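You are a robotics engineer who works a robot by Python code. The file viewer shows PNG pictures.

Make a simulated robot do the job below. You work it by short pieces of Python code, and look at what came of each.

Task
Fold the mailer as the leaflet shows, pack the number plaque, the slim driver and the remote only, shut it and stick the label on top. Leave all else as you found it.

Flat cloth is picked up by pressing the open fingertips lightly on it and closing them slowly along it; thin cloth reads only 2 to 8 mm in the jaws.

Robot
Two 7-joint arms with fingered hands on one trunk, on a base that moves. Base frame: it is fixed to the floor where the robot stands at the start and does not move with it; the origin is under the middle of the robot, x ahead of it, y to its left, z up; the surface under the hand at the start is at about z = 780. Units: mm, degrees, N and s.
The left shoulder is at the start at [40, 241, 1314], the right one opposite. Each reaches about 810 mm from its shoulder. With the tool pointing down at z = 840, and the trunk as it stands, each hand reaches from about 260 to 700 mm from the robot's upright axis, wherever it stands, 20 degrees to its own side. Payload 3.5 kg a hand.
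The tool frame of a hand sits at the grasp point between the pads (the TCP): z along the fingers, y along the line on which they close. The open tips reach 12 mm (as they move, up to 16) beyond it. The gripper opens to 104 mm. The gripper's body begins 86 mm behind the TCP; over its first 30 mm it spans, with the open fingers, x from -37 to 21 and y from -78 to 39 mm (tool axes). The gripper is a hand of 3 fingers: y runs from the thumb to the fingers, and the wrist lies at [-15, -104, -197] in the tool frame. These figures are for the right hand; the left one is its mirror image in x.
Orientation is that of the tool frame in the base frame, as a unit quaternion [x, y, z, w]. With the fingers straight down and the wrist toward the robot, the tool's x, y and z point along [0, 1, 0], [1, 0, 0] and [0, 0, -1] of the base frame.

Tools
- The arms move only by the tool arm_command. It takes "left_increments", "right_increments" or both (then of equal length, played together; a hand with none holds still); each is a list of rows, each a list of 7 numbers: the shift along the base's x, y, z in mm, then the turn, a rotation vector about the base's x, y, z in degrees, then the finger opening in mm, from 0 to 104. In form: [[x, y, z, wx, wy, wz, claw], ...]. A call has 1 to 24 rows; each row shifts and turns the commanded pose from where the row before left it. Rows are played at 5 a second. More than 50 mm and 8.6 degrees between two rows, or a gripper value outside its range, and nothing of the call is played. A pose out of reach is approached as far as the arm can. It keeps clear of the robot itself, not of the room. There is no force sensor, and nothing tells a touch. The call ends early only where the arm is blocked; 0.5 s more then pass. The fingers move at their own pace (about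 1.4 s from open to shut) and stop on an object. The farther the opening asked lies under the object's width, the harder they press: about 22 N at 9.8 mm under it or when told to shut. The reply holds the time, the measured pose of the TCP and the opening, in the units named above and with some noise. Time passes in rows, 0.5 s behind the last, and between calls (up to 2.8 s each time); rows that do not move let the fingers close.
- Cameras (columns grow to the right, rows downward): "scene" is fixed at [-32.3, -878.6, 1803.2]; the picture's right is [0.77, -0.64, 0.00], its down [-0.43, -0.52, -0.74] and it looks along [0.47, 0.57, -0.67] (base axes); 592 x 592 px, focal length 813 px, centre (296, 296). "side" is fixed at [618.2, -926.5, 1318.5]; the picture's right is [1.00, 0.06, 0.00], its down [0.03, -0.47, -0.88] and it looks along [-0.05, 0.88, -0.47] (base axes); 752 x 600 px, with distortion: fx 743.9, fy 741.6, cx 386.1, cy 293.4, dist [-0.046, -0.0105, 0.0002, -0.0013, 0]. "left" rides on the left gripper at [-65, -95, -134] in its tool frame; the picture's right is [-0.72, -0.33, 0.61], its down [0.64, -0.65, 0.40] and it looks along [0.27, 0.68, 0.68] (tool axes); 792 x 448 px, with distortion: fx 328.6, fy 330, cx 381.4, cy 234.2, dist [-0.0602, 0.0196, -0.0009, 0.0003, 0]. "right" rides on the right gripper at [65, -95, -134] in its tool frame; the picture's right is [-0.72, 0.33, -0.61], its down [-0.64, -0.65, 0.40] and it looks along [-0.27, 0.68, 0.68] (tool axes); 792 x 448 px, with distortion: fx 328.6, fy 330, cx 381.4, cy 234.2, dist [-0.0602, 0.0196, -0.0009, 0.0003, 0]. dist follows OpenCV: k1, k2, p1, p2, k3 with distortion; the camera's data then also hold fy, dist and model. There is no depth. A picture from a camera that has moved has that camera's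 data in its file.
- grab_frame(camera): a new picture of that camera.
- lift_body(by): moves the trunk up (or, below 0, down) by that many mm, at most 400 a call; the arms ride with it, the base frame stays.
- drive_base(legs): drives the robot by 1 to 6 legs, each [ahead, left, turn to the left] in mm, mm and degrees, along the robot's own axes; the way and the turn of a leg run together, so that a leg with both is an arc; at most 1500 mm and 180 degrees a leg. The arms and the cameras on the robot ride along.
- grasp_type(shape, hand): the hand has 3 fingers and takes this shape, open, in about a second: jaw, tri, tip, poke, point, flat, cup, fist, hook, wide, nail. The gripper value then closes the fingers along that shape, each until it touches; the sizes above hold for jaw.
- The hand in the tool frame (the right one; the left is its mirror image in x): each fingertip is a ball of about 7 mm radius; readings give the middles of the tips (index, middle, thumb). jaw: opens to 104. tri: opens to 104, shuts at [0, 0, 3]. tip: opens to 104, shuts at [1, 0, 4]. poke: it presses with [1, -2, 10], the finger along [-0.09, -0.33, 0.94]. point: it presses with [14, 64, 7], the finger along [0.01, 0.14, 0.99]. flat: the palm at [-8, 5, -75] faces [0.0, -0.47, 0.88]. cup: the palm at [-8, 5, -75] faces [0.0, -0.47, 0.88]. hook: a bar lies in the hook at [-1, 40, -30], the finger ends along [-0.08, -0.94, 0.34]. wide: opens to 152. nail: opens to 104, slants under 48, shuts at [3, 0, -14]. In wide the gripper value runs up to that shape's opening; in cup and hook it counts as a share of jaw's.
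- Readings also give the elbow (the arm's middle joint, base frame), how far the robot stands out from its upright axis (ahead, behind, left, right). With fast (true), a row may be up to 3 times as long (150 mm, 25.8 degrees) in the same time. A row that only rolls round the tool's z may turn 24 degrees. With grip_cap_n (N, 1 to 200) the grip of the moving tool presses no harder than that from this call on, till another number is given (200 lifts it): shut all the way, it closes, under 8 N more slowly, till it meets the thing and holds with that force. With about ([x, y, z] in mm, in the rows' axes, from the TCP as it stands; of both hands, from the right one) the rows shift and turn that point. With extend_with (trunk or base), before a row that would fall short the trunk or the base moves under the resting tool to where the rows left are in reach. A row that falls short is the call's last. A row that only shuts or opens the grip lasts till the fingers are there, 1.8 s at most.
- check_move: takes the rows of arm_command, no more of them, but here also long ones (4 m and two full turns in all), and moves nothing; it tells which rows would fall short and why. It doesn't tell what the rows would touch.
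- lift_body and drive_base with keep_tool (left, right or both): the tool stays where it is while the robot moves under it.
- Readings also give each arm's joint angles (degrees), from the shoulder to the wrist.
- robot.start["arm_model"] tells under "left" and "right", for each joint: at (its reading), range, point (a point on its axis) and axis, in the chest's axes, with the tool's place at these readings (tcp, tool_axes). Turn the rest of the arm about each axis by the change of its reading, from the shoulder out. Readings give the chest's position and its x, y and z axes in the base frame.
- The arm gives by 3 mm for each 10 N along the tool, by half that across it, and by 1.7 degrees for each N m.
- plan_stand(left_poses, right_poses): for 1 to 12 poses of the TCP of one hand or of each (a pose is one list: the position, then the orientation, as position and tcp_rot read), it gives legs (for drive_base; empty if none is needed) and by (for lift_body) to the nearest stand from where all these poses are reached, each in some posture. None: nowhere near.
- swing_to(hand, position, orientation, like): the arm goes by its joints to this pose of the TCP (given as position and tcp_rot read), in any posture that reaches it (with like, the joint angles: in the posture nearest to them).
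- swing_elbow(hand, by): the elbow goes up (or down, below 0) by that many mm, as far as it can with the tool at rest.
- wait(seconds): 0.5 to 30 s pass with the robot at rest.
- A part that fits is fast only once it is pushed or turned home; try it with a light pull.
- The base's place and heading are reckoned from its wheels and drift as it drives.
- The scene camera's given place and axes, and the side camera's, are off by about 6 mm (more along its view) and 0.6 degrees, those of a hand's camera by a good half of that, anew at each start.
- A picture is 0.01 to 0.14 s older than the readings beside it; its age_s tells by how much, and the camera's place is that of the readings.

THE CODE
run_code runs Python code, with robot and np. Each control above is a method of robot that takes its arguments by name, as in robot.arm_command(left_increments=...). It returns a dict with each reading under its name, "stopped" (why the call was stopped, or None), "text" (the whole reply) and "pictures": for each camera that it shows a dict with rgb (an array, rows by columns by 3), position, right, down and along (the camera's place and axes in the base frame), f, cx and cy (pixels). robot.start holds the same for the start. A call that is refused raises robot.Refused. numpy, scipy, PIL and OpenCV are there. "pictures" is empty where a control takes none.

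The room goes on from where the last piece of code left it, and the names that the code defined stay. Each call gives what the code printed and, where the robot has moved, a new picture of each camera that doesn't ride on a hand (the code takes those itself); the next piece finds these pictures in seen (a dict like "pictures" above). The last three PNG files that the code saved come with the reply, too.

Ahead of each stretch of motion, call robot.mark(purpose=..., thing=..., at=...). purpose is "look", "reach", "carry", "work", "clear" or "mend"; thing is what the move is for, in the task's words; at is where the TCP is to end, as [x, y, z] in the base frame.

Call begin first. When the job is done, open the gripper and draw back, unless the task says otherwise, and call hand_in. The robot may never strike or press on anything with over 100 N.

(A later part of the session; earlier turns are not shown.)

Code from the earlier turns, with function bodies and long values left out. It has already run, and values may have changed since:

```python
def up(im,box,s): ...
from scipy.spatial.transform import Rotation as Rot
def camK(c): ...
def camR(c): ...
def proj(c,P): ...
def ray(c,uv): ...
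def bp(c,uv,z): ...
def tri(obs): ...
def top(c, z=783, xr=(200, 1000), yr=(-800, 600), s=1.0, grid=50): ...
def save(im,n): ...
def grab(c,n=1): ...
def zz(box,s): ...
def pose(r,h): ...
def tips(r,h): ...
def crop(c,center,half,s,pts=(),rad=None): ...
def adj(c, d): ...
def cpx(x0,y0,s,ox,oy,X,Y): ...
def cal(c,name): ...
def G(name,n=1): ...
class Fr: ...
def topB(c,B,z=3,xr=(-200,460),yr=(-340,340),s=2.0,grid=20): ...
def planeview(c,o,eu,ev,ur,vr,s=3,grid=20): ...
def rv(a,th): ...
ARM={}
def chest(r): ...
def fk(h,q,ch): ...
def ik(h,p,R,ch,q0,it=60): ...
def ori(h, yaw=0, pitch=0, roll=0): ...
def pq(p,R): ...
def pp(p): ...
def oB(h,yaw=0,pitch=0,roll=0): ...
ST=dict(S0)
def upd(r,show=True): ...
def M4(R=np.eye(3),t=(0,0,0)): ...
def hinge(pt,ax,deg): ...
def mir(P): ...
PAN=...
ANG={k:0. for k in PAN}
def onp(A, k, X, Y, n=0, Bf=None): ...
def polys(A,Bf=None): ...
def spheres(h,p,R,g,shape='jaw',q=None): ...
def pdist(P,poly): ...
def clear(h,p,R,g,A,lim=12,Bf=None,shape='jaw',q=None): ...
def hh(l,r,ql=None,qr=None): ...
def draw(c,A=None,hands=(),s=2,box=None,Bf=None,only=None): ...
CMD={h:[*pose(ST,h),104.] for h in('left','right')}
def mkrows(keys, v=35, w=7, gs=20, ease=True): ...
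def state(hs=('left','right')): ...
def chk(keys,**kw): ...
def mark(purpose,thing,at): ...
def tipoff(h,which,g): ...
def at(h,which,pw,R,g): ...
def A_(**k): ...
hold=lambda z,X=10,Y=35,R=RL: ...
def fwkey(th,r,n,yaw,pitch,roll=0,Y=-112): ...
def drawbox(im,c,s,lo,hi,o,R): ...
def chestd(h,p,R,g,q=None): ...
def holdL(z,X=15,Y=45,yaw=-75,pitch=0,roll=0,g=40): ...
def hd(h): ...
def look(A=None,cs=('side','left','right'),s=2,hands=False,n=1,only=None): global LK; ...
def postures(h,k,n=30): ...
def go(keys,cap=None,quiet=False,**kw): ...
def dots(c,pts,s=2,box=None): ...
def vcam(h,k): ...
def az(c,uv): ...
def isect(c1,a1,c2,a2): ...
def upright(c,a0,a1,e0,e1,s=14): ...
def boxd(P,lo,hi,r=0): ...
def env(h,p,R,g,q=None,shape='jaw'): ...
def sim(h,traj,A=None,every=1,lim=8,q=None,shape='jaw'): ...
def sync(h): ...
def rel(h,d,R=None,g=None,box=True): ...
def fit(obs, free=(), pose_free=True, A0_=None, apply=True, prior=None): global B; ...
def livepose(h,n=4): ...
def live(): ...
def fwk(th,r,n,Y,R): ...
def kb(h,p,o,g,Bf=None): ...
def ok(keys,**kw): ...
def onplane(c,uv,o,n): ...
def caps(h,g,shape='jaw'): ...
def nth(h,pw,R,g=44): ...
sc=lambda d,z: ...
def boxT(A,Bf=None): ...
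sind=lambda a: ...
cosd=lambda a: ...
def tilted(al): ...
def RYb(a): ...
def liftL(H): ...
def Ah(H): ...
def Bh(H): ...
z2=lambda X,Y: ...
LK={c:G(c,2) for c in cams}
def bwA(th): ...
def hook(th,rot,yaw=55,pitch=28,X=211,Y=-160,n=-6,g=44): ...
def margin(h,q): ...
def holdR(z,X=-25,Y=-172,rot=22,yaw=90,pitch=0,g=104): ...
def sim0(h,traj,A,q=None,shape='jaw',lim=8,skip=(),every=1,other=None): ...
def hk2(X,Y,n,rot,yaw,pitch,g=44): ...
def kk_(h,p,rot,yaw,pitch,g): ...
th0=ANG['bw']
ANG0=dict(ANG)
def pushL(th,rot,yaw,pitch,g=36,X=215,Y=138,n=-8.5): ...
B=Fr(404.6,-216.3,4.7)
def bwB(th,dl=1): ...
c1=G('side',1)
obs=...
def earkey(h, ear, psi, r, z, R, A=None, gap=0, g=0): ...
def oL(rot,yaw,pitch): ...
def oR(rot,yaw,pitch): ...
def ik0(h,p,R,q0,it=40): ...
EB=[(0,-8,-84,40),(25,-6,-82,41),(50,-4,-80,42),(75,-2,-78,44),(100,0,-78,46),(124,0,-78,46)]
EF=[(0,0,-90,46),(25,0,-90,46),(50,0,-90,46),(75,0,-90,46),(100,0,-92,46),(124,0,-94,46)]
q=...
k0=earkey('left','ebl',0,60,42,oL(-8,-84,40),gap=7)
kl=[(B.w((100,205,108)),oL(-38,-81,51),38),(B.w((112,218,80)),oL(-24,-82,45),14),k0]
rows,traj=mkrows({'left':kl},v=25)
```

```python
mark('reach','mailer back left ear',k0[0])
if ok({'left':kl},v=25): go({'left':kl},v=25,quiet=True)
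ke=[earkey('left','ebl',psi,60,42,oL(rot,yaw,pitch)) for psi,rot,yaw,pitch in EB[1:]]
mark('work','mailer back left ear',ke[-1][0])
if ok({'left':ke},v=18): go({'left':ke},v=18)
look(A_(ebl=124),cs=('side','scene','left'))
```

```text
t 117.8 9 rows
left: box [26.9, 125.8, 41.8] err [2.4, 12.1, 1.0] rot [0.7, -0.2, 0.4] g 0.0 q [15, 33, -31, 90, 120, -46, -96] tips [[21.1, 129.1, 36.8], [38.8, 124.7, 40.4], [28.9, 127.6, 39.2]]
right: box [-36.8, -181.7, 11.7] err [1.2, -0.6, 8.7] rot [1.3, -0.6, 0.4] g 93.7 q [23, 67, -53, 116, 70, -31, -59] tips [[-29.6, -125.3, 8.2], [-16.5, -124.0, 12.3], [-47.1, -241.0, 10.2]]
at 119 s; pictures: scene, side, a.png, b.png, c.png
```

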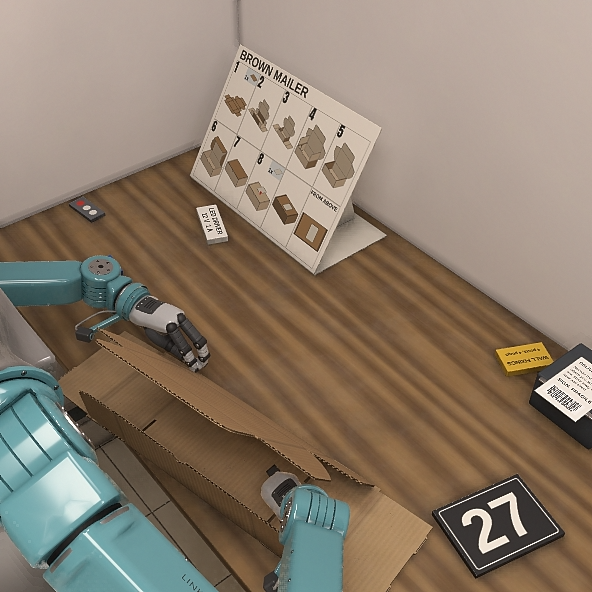

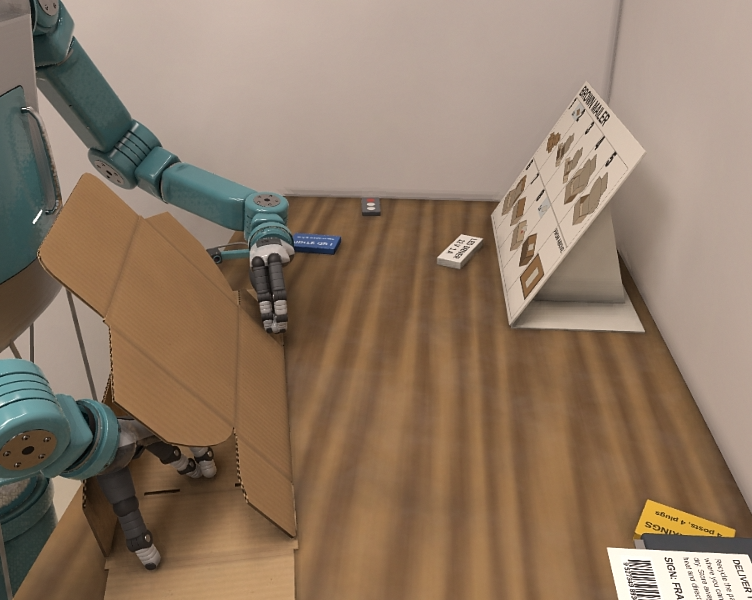

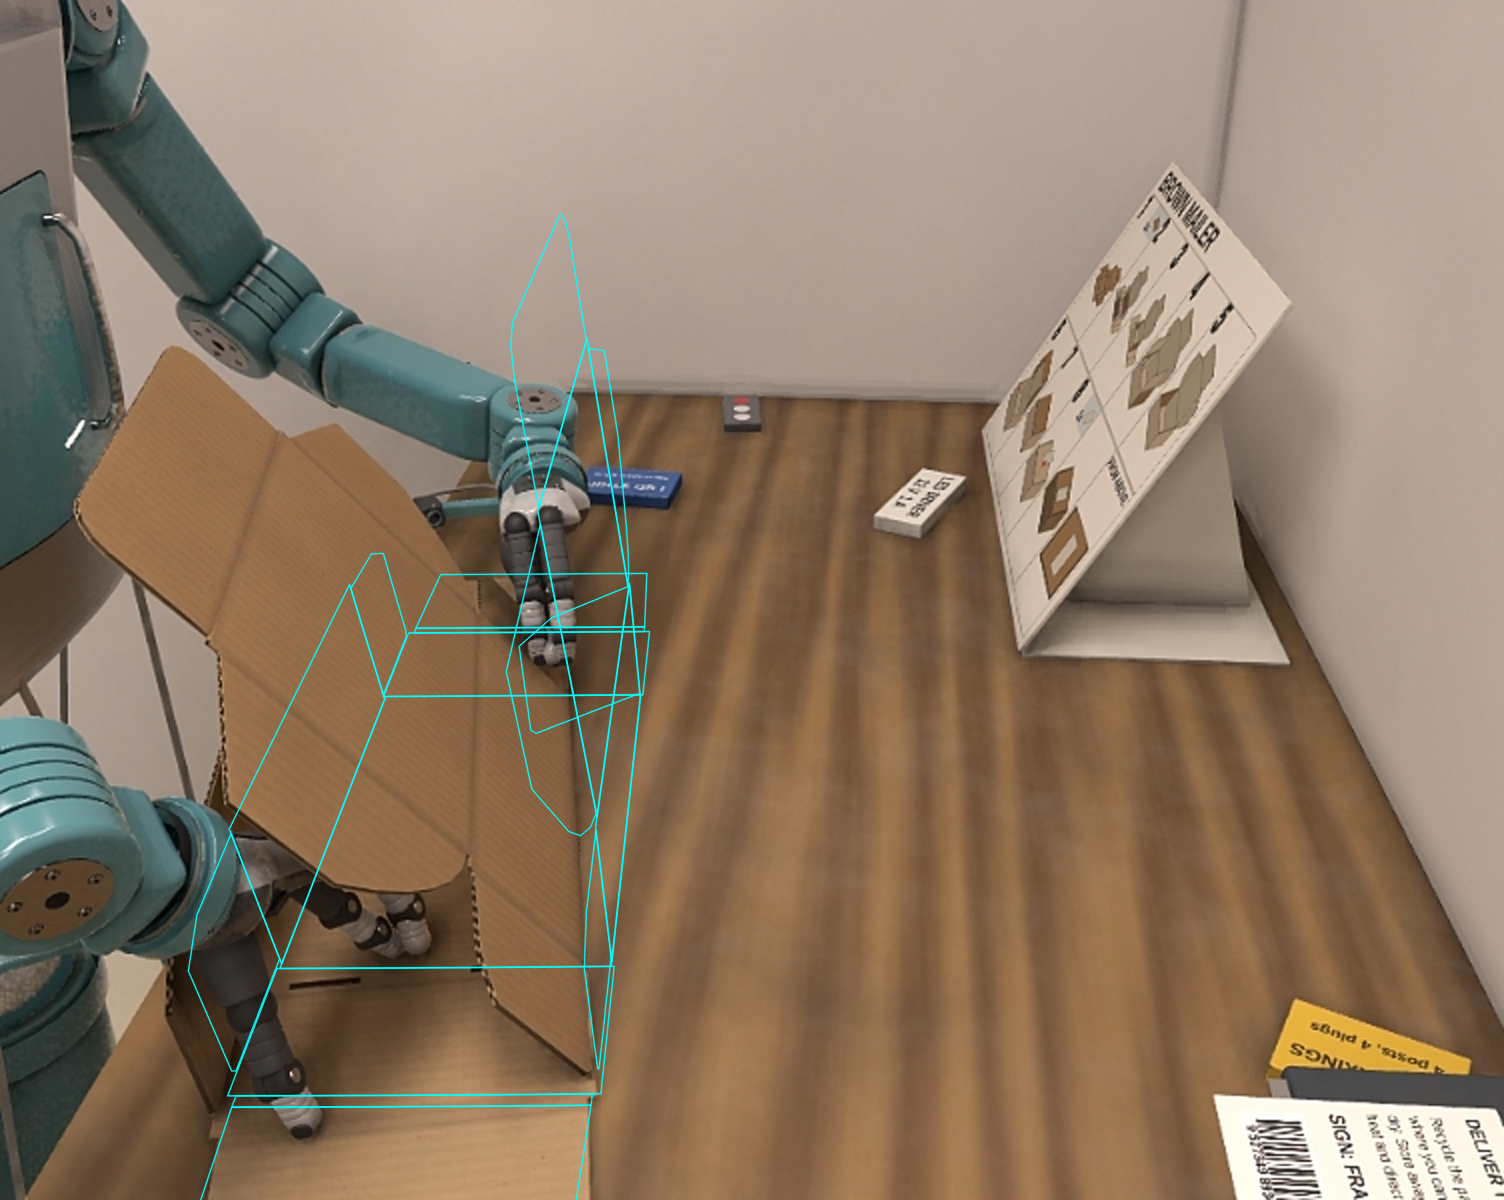

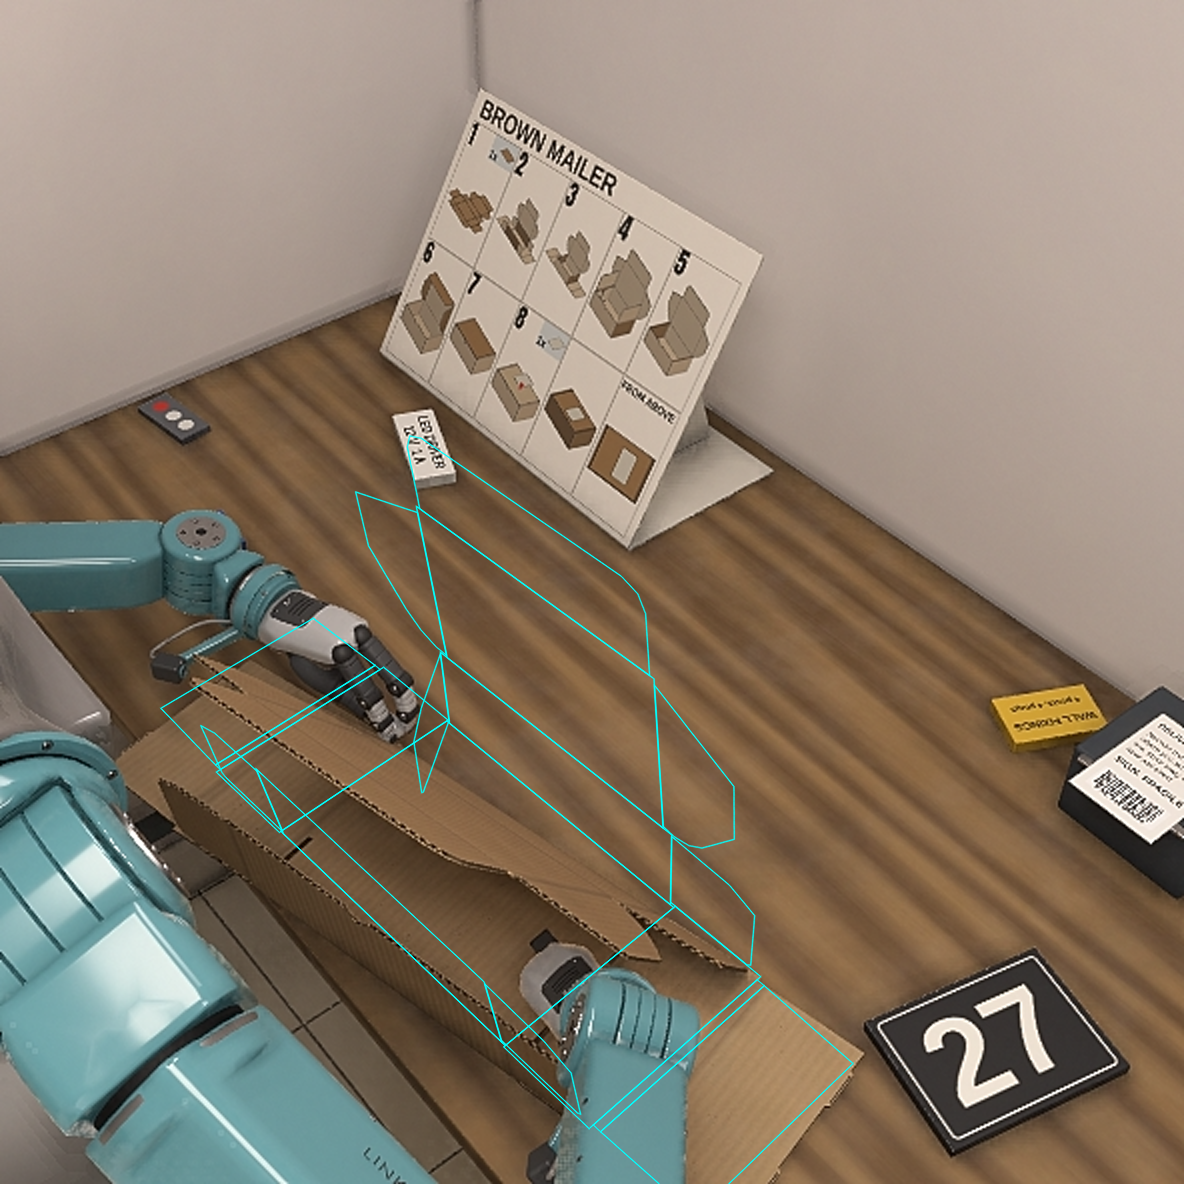

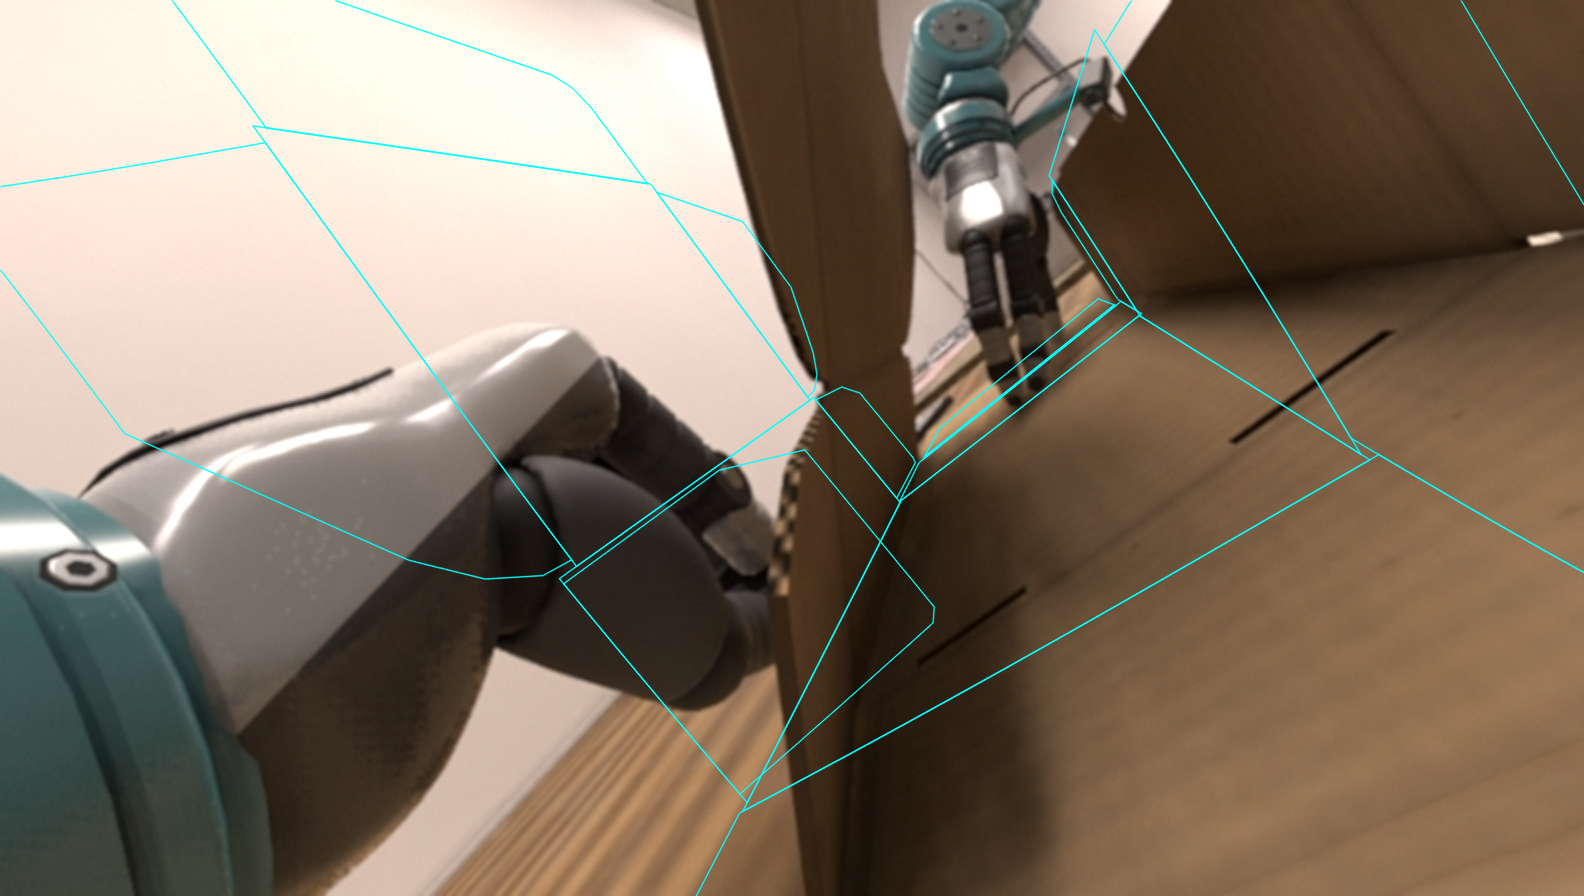

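```python
obs=[('side','base',-64,-127.4,1.5,z2(290,987)),('side','base',-28,-127.4,1.5,z2(359,981)),('side','ebr',92,-211,0,z2(587,1076)),('side','sr',88,-221.5,1.5,z2(597,1093)),('side','sr',-88,-221.5,1.5,z2(211,1138)),('side','ebr',157,-212.5,0,z2(496,1005)),
('side','lid',344.5,-122,0,z2(208,643)),('side','dr',309.5,-202,0,z2(226,803)),('side','dl',309.5,202,0,z2(335,424)),('scene','ir',81,-314.5,1.5,z2(864,1054)),('scene','il',-81,314.5,1.5,z2(116,765)),
('left','base',-64,127.4,1.5,z2(1391,332)),('left','base',-28,127.4,1.5,z2(1232,441)),('left','base',28,127.4,1.5,z2(1025,590)),('left','base',64,127.4,1.5,z2(918,664)),('left','ebl',157,212.5,0,z2(780,595))]
Bold=B
fit(obs,free=('bw','lid','dr','dl','ebl'),A0_=A_(bw=128,lid=3))
state()
print(clear('left',*pose(ST,'left'),0,ANG,lim=10)); print(clear('right',*pose(ST,'right'),100,ANG,lim=10))
for c,f in zip(('side','right','left'),'abc'): save(draw(LK[c],ANG,[],2),f+'.png')
```

```text
pose [377.7, -238.3, 12.1] {'bw': 124.3, 'lid': 4.6, 'dr': 5.9, 'dl': 2.4, 'ebl': 5.4} res [3.1, 3.0, 2.8, 4.4, 2.1, 1.3, 0.9, 1.1, 5.2, 3.8, 3.2, 5.2, 6.1, 5.2, 3.8, 6.0]
left: box [73.7, 137.2, 41.8] err [2.4, 12.1, 1.0] rot [0.7, -0.2, 0.4] g 0.0 q [15, 33, -31, 90, 120, -46, -96] tips [[68.4, 141.3, 36.8], [85.4, 134.6, 40.4], [75.9, 138.8, 39.2]]
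right: box [-29.0, -159.5, 11.7] err [1.2, -0.6, 8.7] rot [1.3, -0.6, 0.4] g 93.7 q [23, 67, -53, 116, 70, -31, -59] tips [[-14.5, -104.5, 8.2], [-1.4, -104.9, 12.3], [-46.9, -217.0, 10.2]]
{'bw:thumb': 2.9, 'bw:index': 0.2, 'ebl:thumb': -1.3, 'ebl:index': 0.3}
{'base:index': -3.0, 'base:middle': 2.5, 'sr:thumb': -2.1, 'pr:thumb': 0.6, 'ir:thumb': 6.1, 'dr:flange': -1.6, 'table:thumb': 0.9, 'table:index': -0.0, 'table:middle': 5.5}
at 119 s; pictures: a.png, b.png, c.png
```

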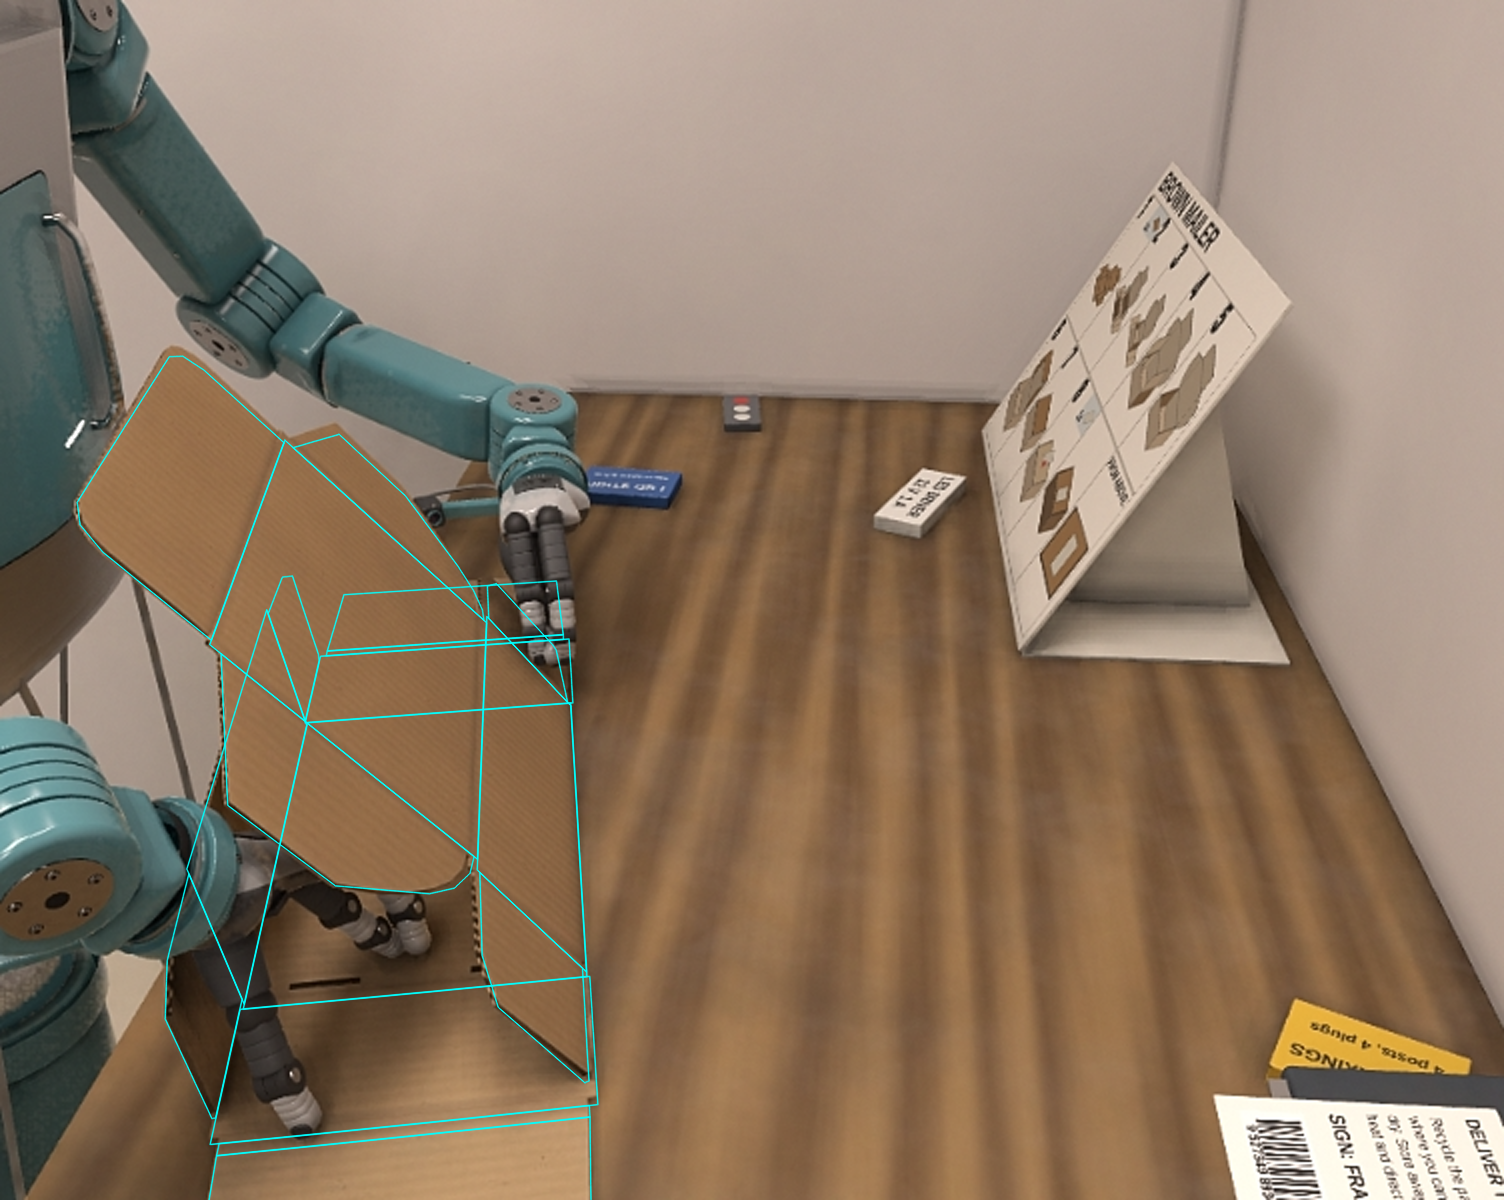

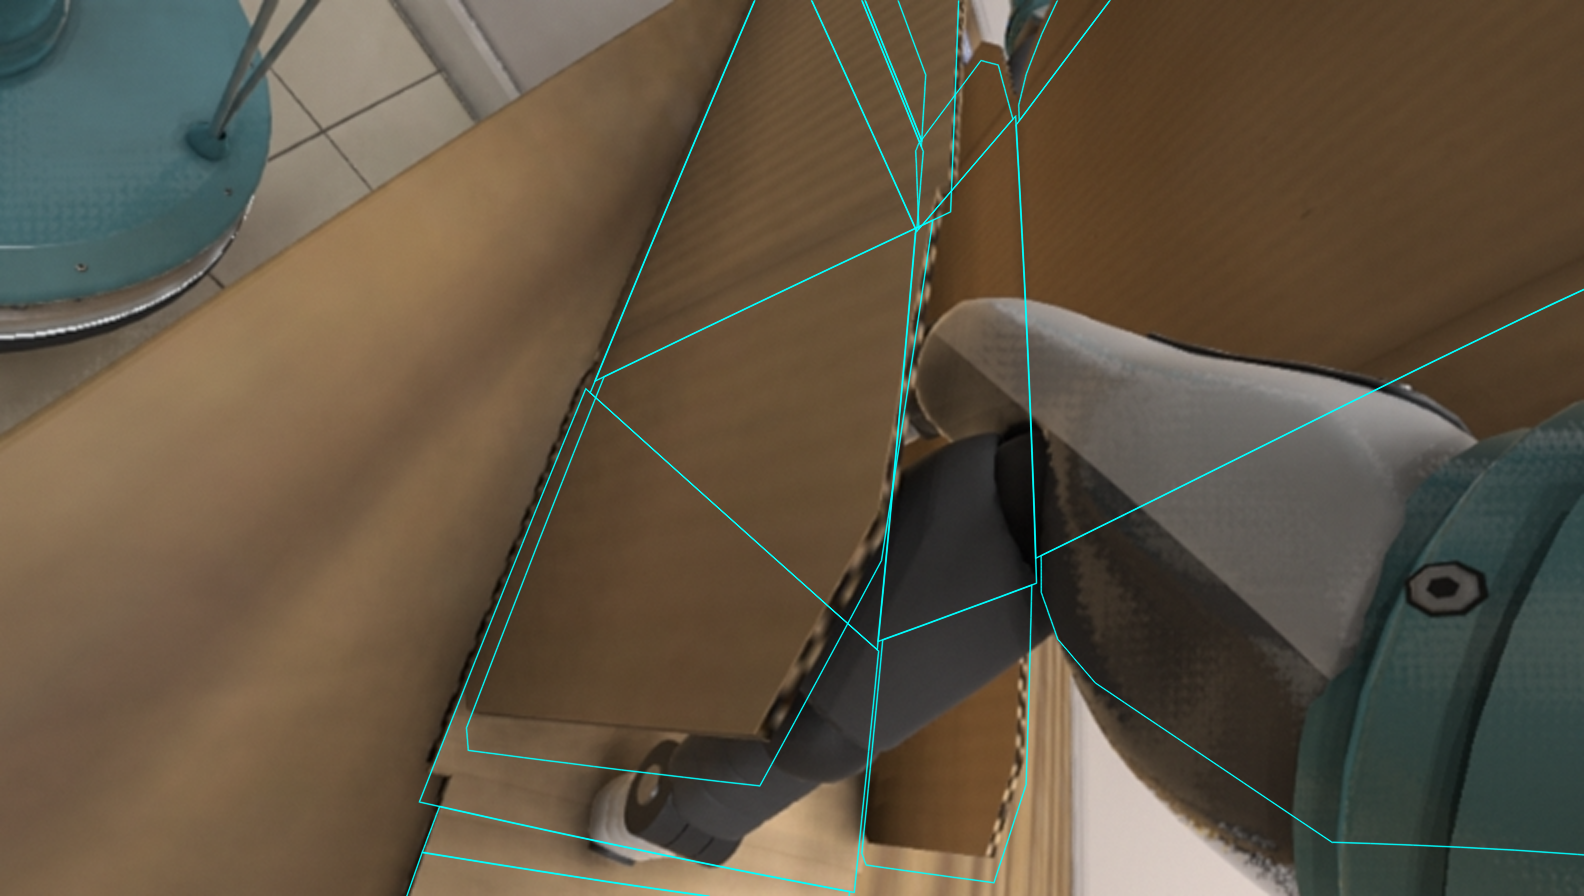

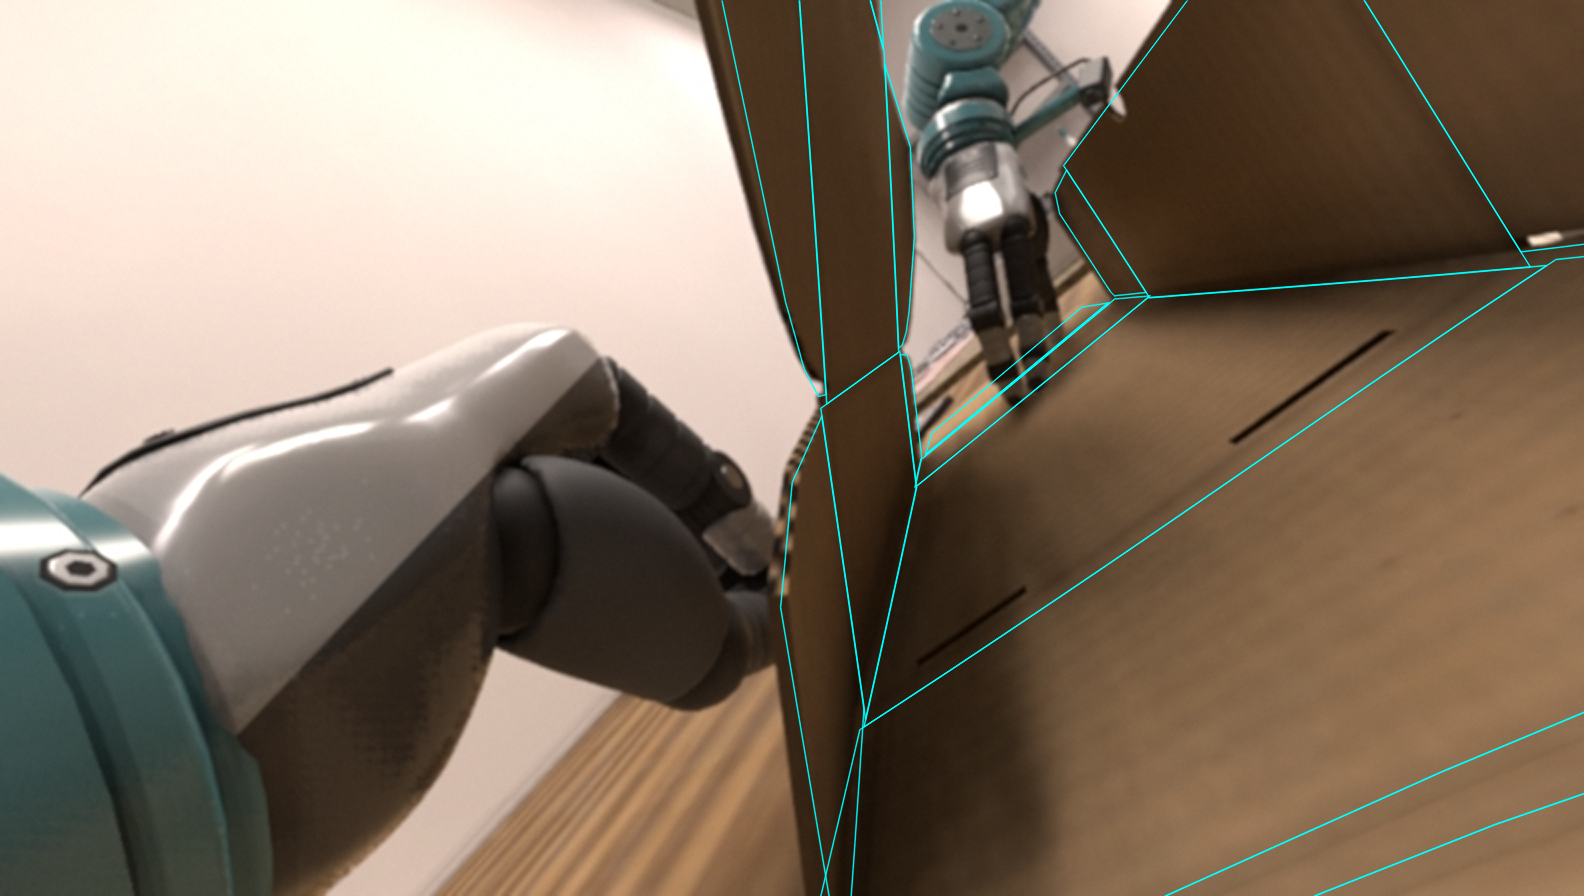

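```python
B=Fr(378.0,-237.5,12.1)
CMD['left']=[*pose(ST,'left'),0]; CMD['left'][0]=CMD['left'][0]-np.array([2.4,12.1,1.0])   # keep the last commanded place
A80=A_(bw=80,lid=-4,ebl=0,dr=4,dl=1)
k0=earkey('left','ebl',0,62,34,oL(-10,-88,40),A=A80,gap=9)
kl=[(B.w((88,152,42)),oL(-2,-85,45),0),(B.w((104,176,38)),oL(-7,-87,42),0),k0]
print(pp(B.l(CMD['left'][0])),pp(B.l(k0[0])))
mark('mend','mailer back wall',k0[0])
if ok({'left':kl},v=15): go({'left':kl},v=15)
look(A_(bw=93,lid=3.5,ebl=2),cs=('side','scene','left'))
```

```text
[68.5, 125.1, 40.8] [118.5, 192.5, 30.4]
t 121.0 7 rows
left: box [118.4, 193.2, 32.0] err [-0.2, 0.6, 1.6] rot [-0.9, 0.2, -0.1] g 0.0 q [27, 35, -34, 72, 125, -62, -89] tips [[112.1, 190.9, 30.1], [129.4, 190.0, 28.1], [119.3, 193.1, 30.2]]
right: box [-29.3, -157.8, 9.7] err [0.8, 1.9, 6.7] rot [1.4, -0.7, -0.1] g 93.7 q [23, 66, -53, 116, 69, -31, -57] tips [[-17.5, -95.8, 6.8], [-1.3, -103.3, 10.4], [-44.7, -214.7, 8.6]]
at 122 s; pictures: scene, side, a.png, b.png, c.png
```

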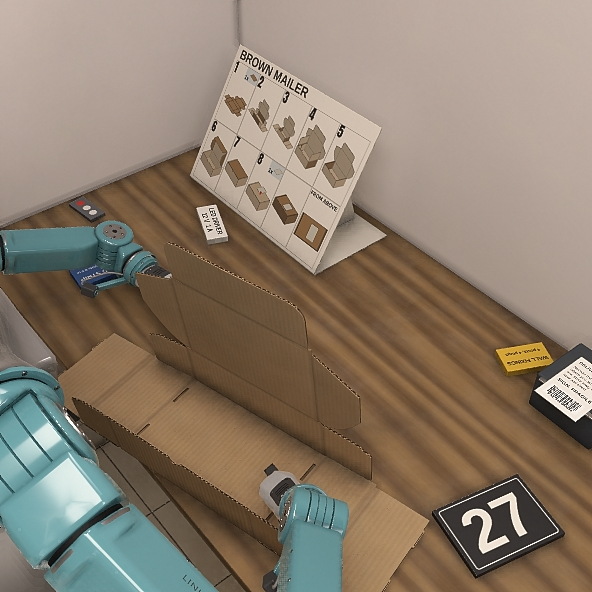

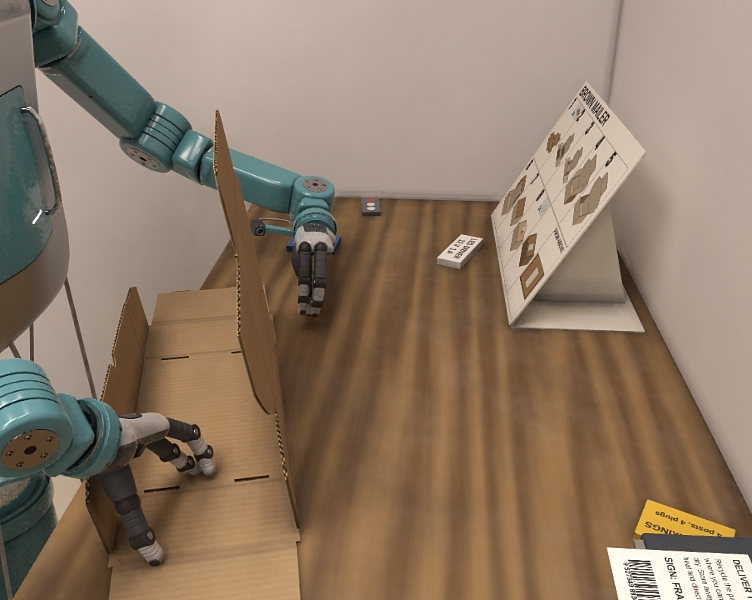

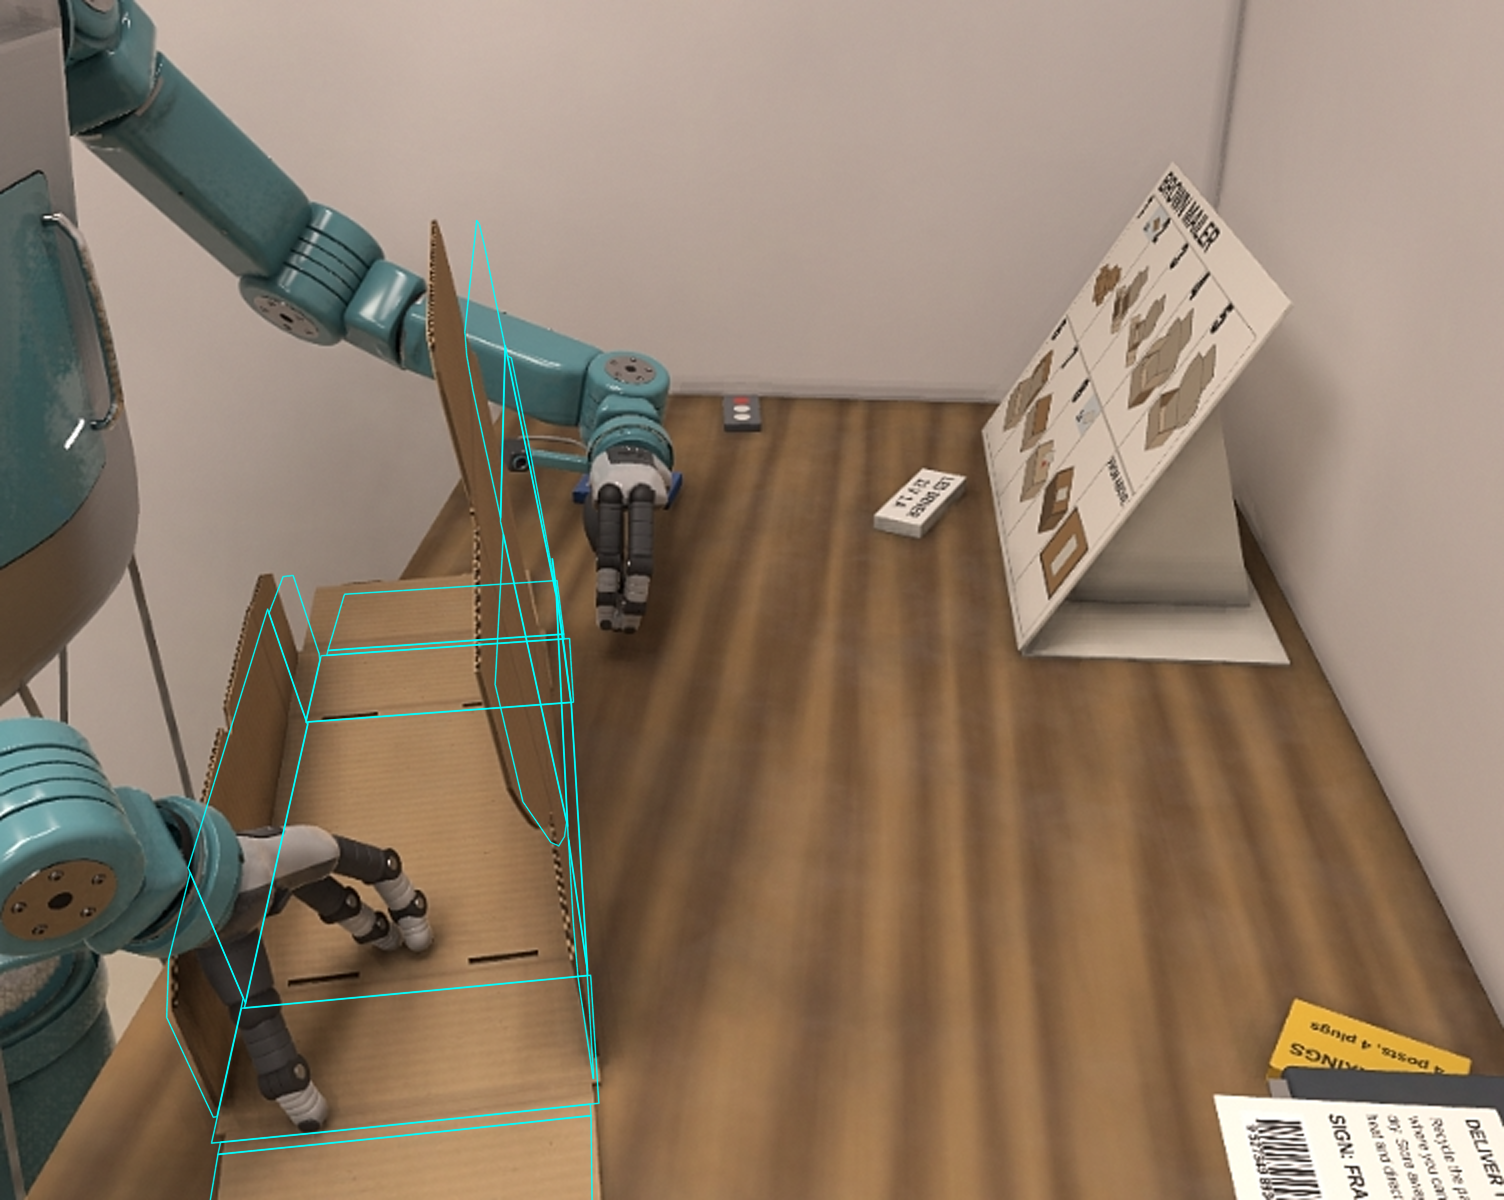

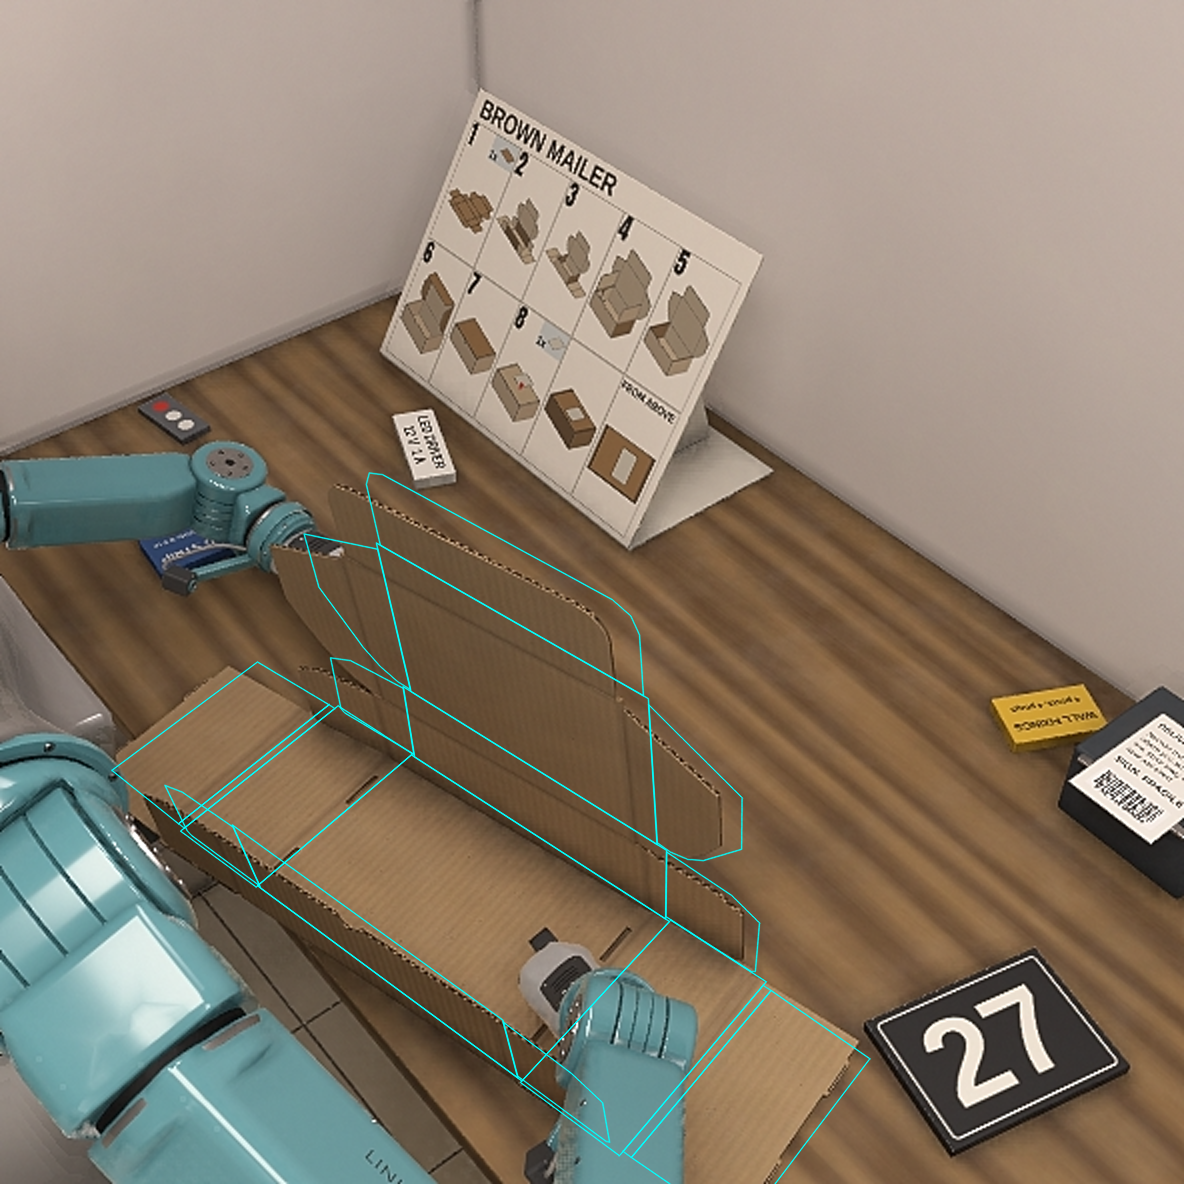

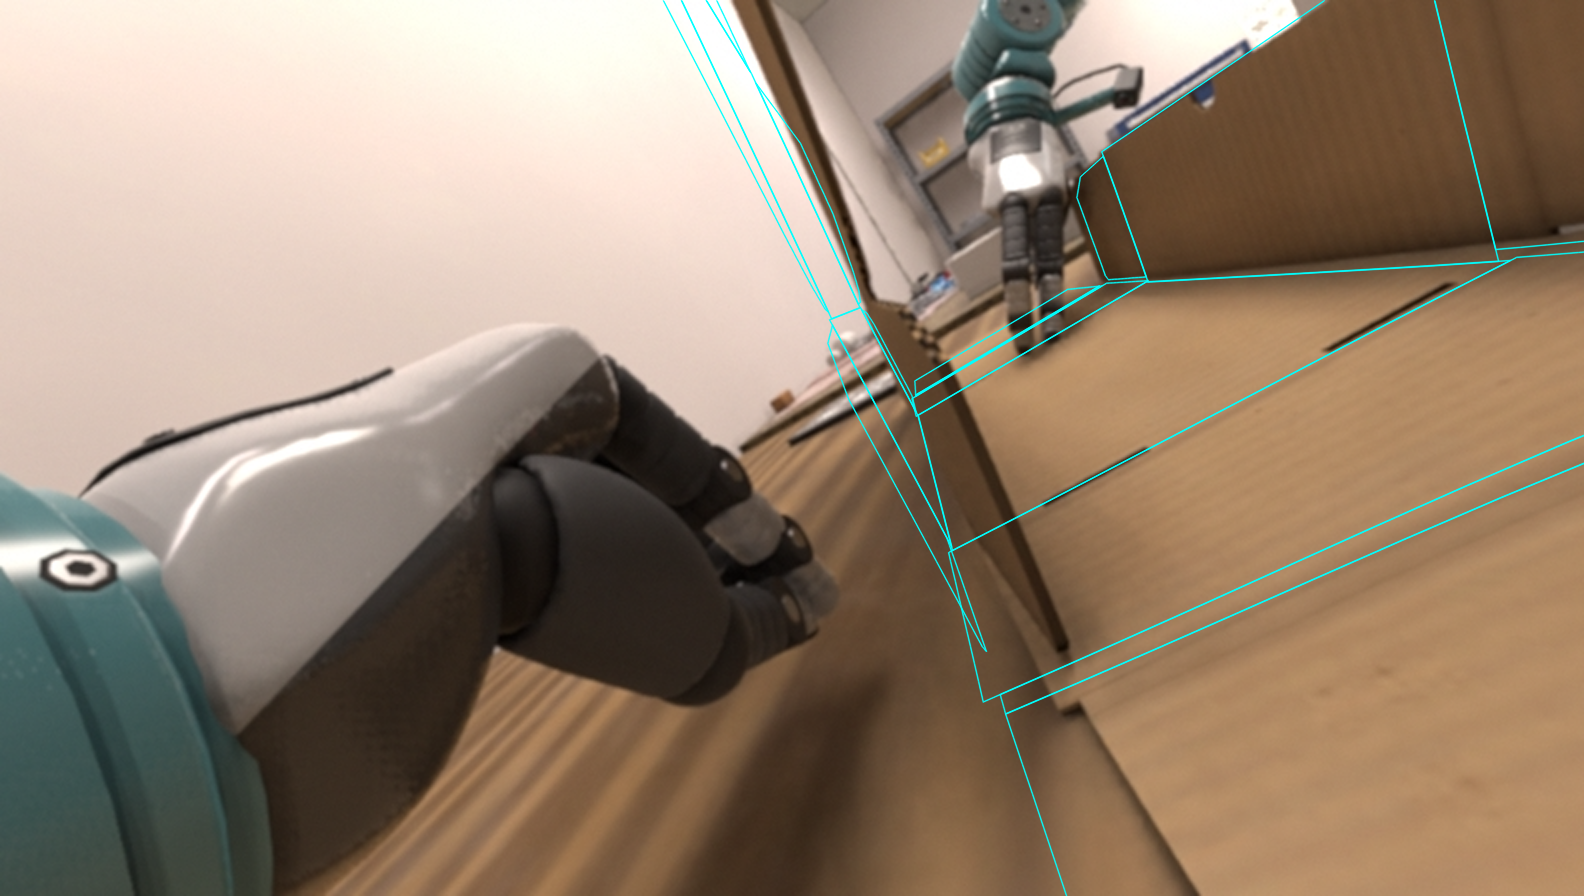

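```python
obs=[('side','base',-64,-127.4,1.5,z2(289,983)),('side','base',-28,-127.4,1.5,z2(358,975)),('side','base',28,-127.4,1.5,z2(470,961)),('side','base',64,-127.4,1.5,z2(537,953)),('side','base',-64,127.4,1.5,z2(323,718)),('side','base',-28,127.4,1.5,z2(377,714)),
('side','il',-81,314.5,1.5,z2(316,588)),('side','sr',88,-221.5,1.5,z2(601,1083)),('side','efl',-157,212.5,0,z2(272,575)),
('side','lid',344.5,-122,0,z2(470,512)),('side','dr',309.5,-202,0,z2(478,672)),('side','dr',250,-202,0,z2(508,790)),('scene','ir',81,-314.5,1.5,z2(858,1043)),('scene','il',81,314.5,1.5,z2(228,667)),
('scene','dl',309.5,202,0,z2(271,545)),('scene','ebl',157,212.5,0,z2(299,667)),('scene','ebr',157,-212.5,0,z2(743,911)),('scene','ebr',92,-211,0,z2(743,957)),('scene','dr',309.5,-202,0,z2(720,794)),('scene','efl',-157,212.5,0,z2(145,795)),
('left','base',-64,127.4,1.5,z2(1452,285)),('left','base',-28,127.4,1.5,z2(1325,351)),('left','base',28,127.4,1.5,z2(1146,449)),('left','base',64,127.4,1.5,z2(1044,504)),('left','ebl',92,211,0,z2(1062,648)),('left','sl',88,221.5,1.5,z2(1058,703))]
fit(obs,free=('bw','lid','dr','dl','ebl','fw'),A0_=A_(bw=95,lid=3))
state()
for c,f in zip(('side','scene','left'),'abc'): save(draw(LK[c],ANG,[],2),f+'.png')
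```

```text
pose [370.4, -230.0, 14.3] {'bw': 98.0, 'lid': -0.1, 'dr': 4.4, 'dl': 1.9, 'ebl': 3.0, 'fw': 80.9} res [0.6, 1.8, 0.8, 1.8, 1.4, 2.2, 2.8, 1.5, 0.9, 1.5, 1.0, 0.7, 0.8, 2.4, 0.2, 1.4, 3.5, 2.3, 1.6, 0.7, 4.2, 2.4, 2.3, 0.2, 0.5, 1.8]
left: box [131.1, 179.5, 32.0] err [-0.2, 0.6, 1.6] rot [-0.9, 0.2, -0.1] g 0.0 q [27, 35, -34, 72, 125, -62, -89] tips [[124.8, 177.5, 30.1], [142.0, 175.9, 28.1], [132.0, 179.4, 30.2]]
right: box [-29.7, -165.7, 9.7] err [0.8, 1.9, 6.7] rot [1.4, -0.7, -0.1] g 93.7 q [23, 66, -53, 116, 69, -31, -57] tips [[-15.6, -104.2, 6.8], [0.3, -112.3, 10.4], [-47.2, -222.0, 8.6]]
at 122 s; pictures: a.png, b.png, c.png
```

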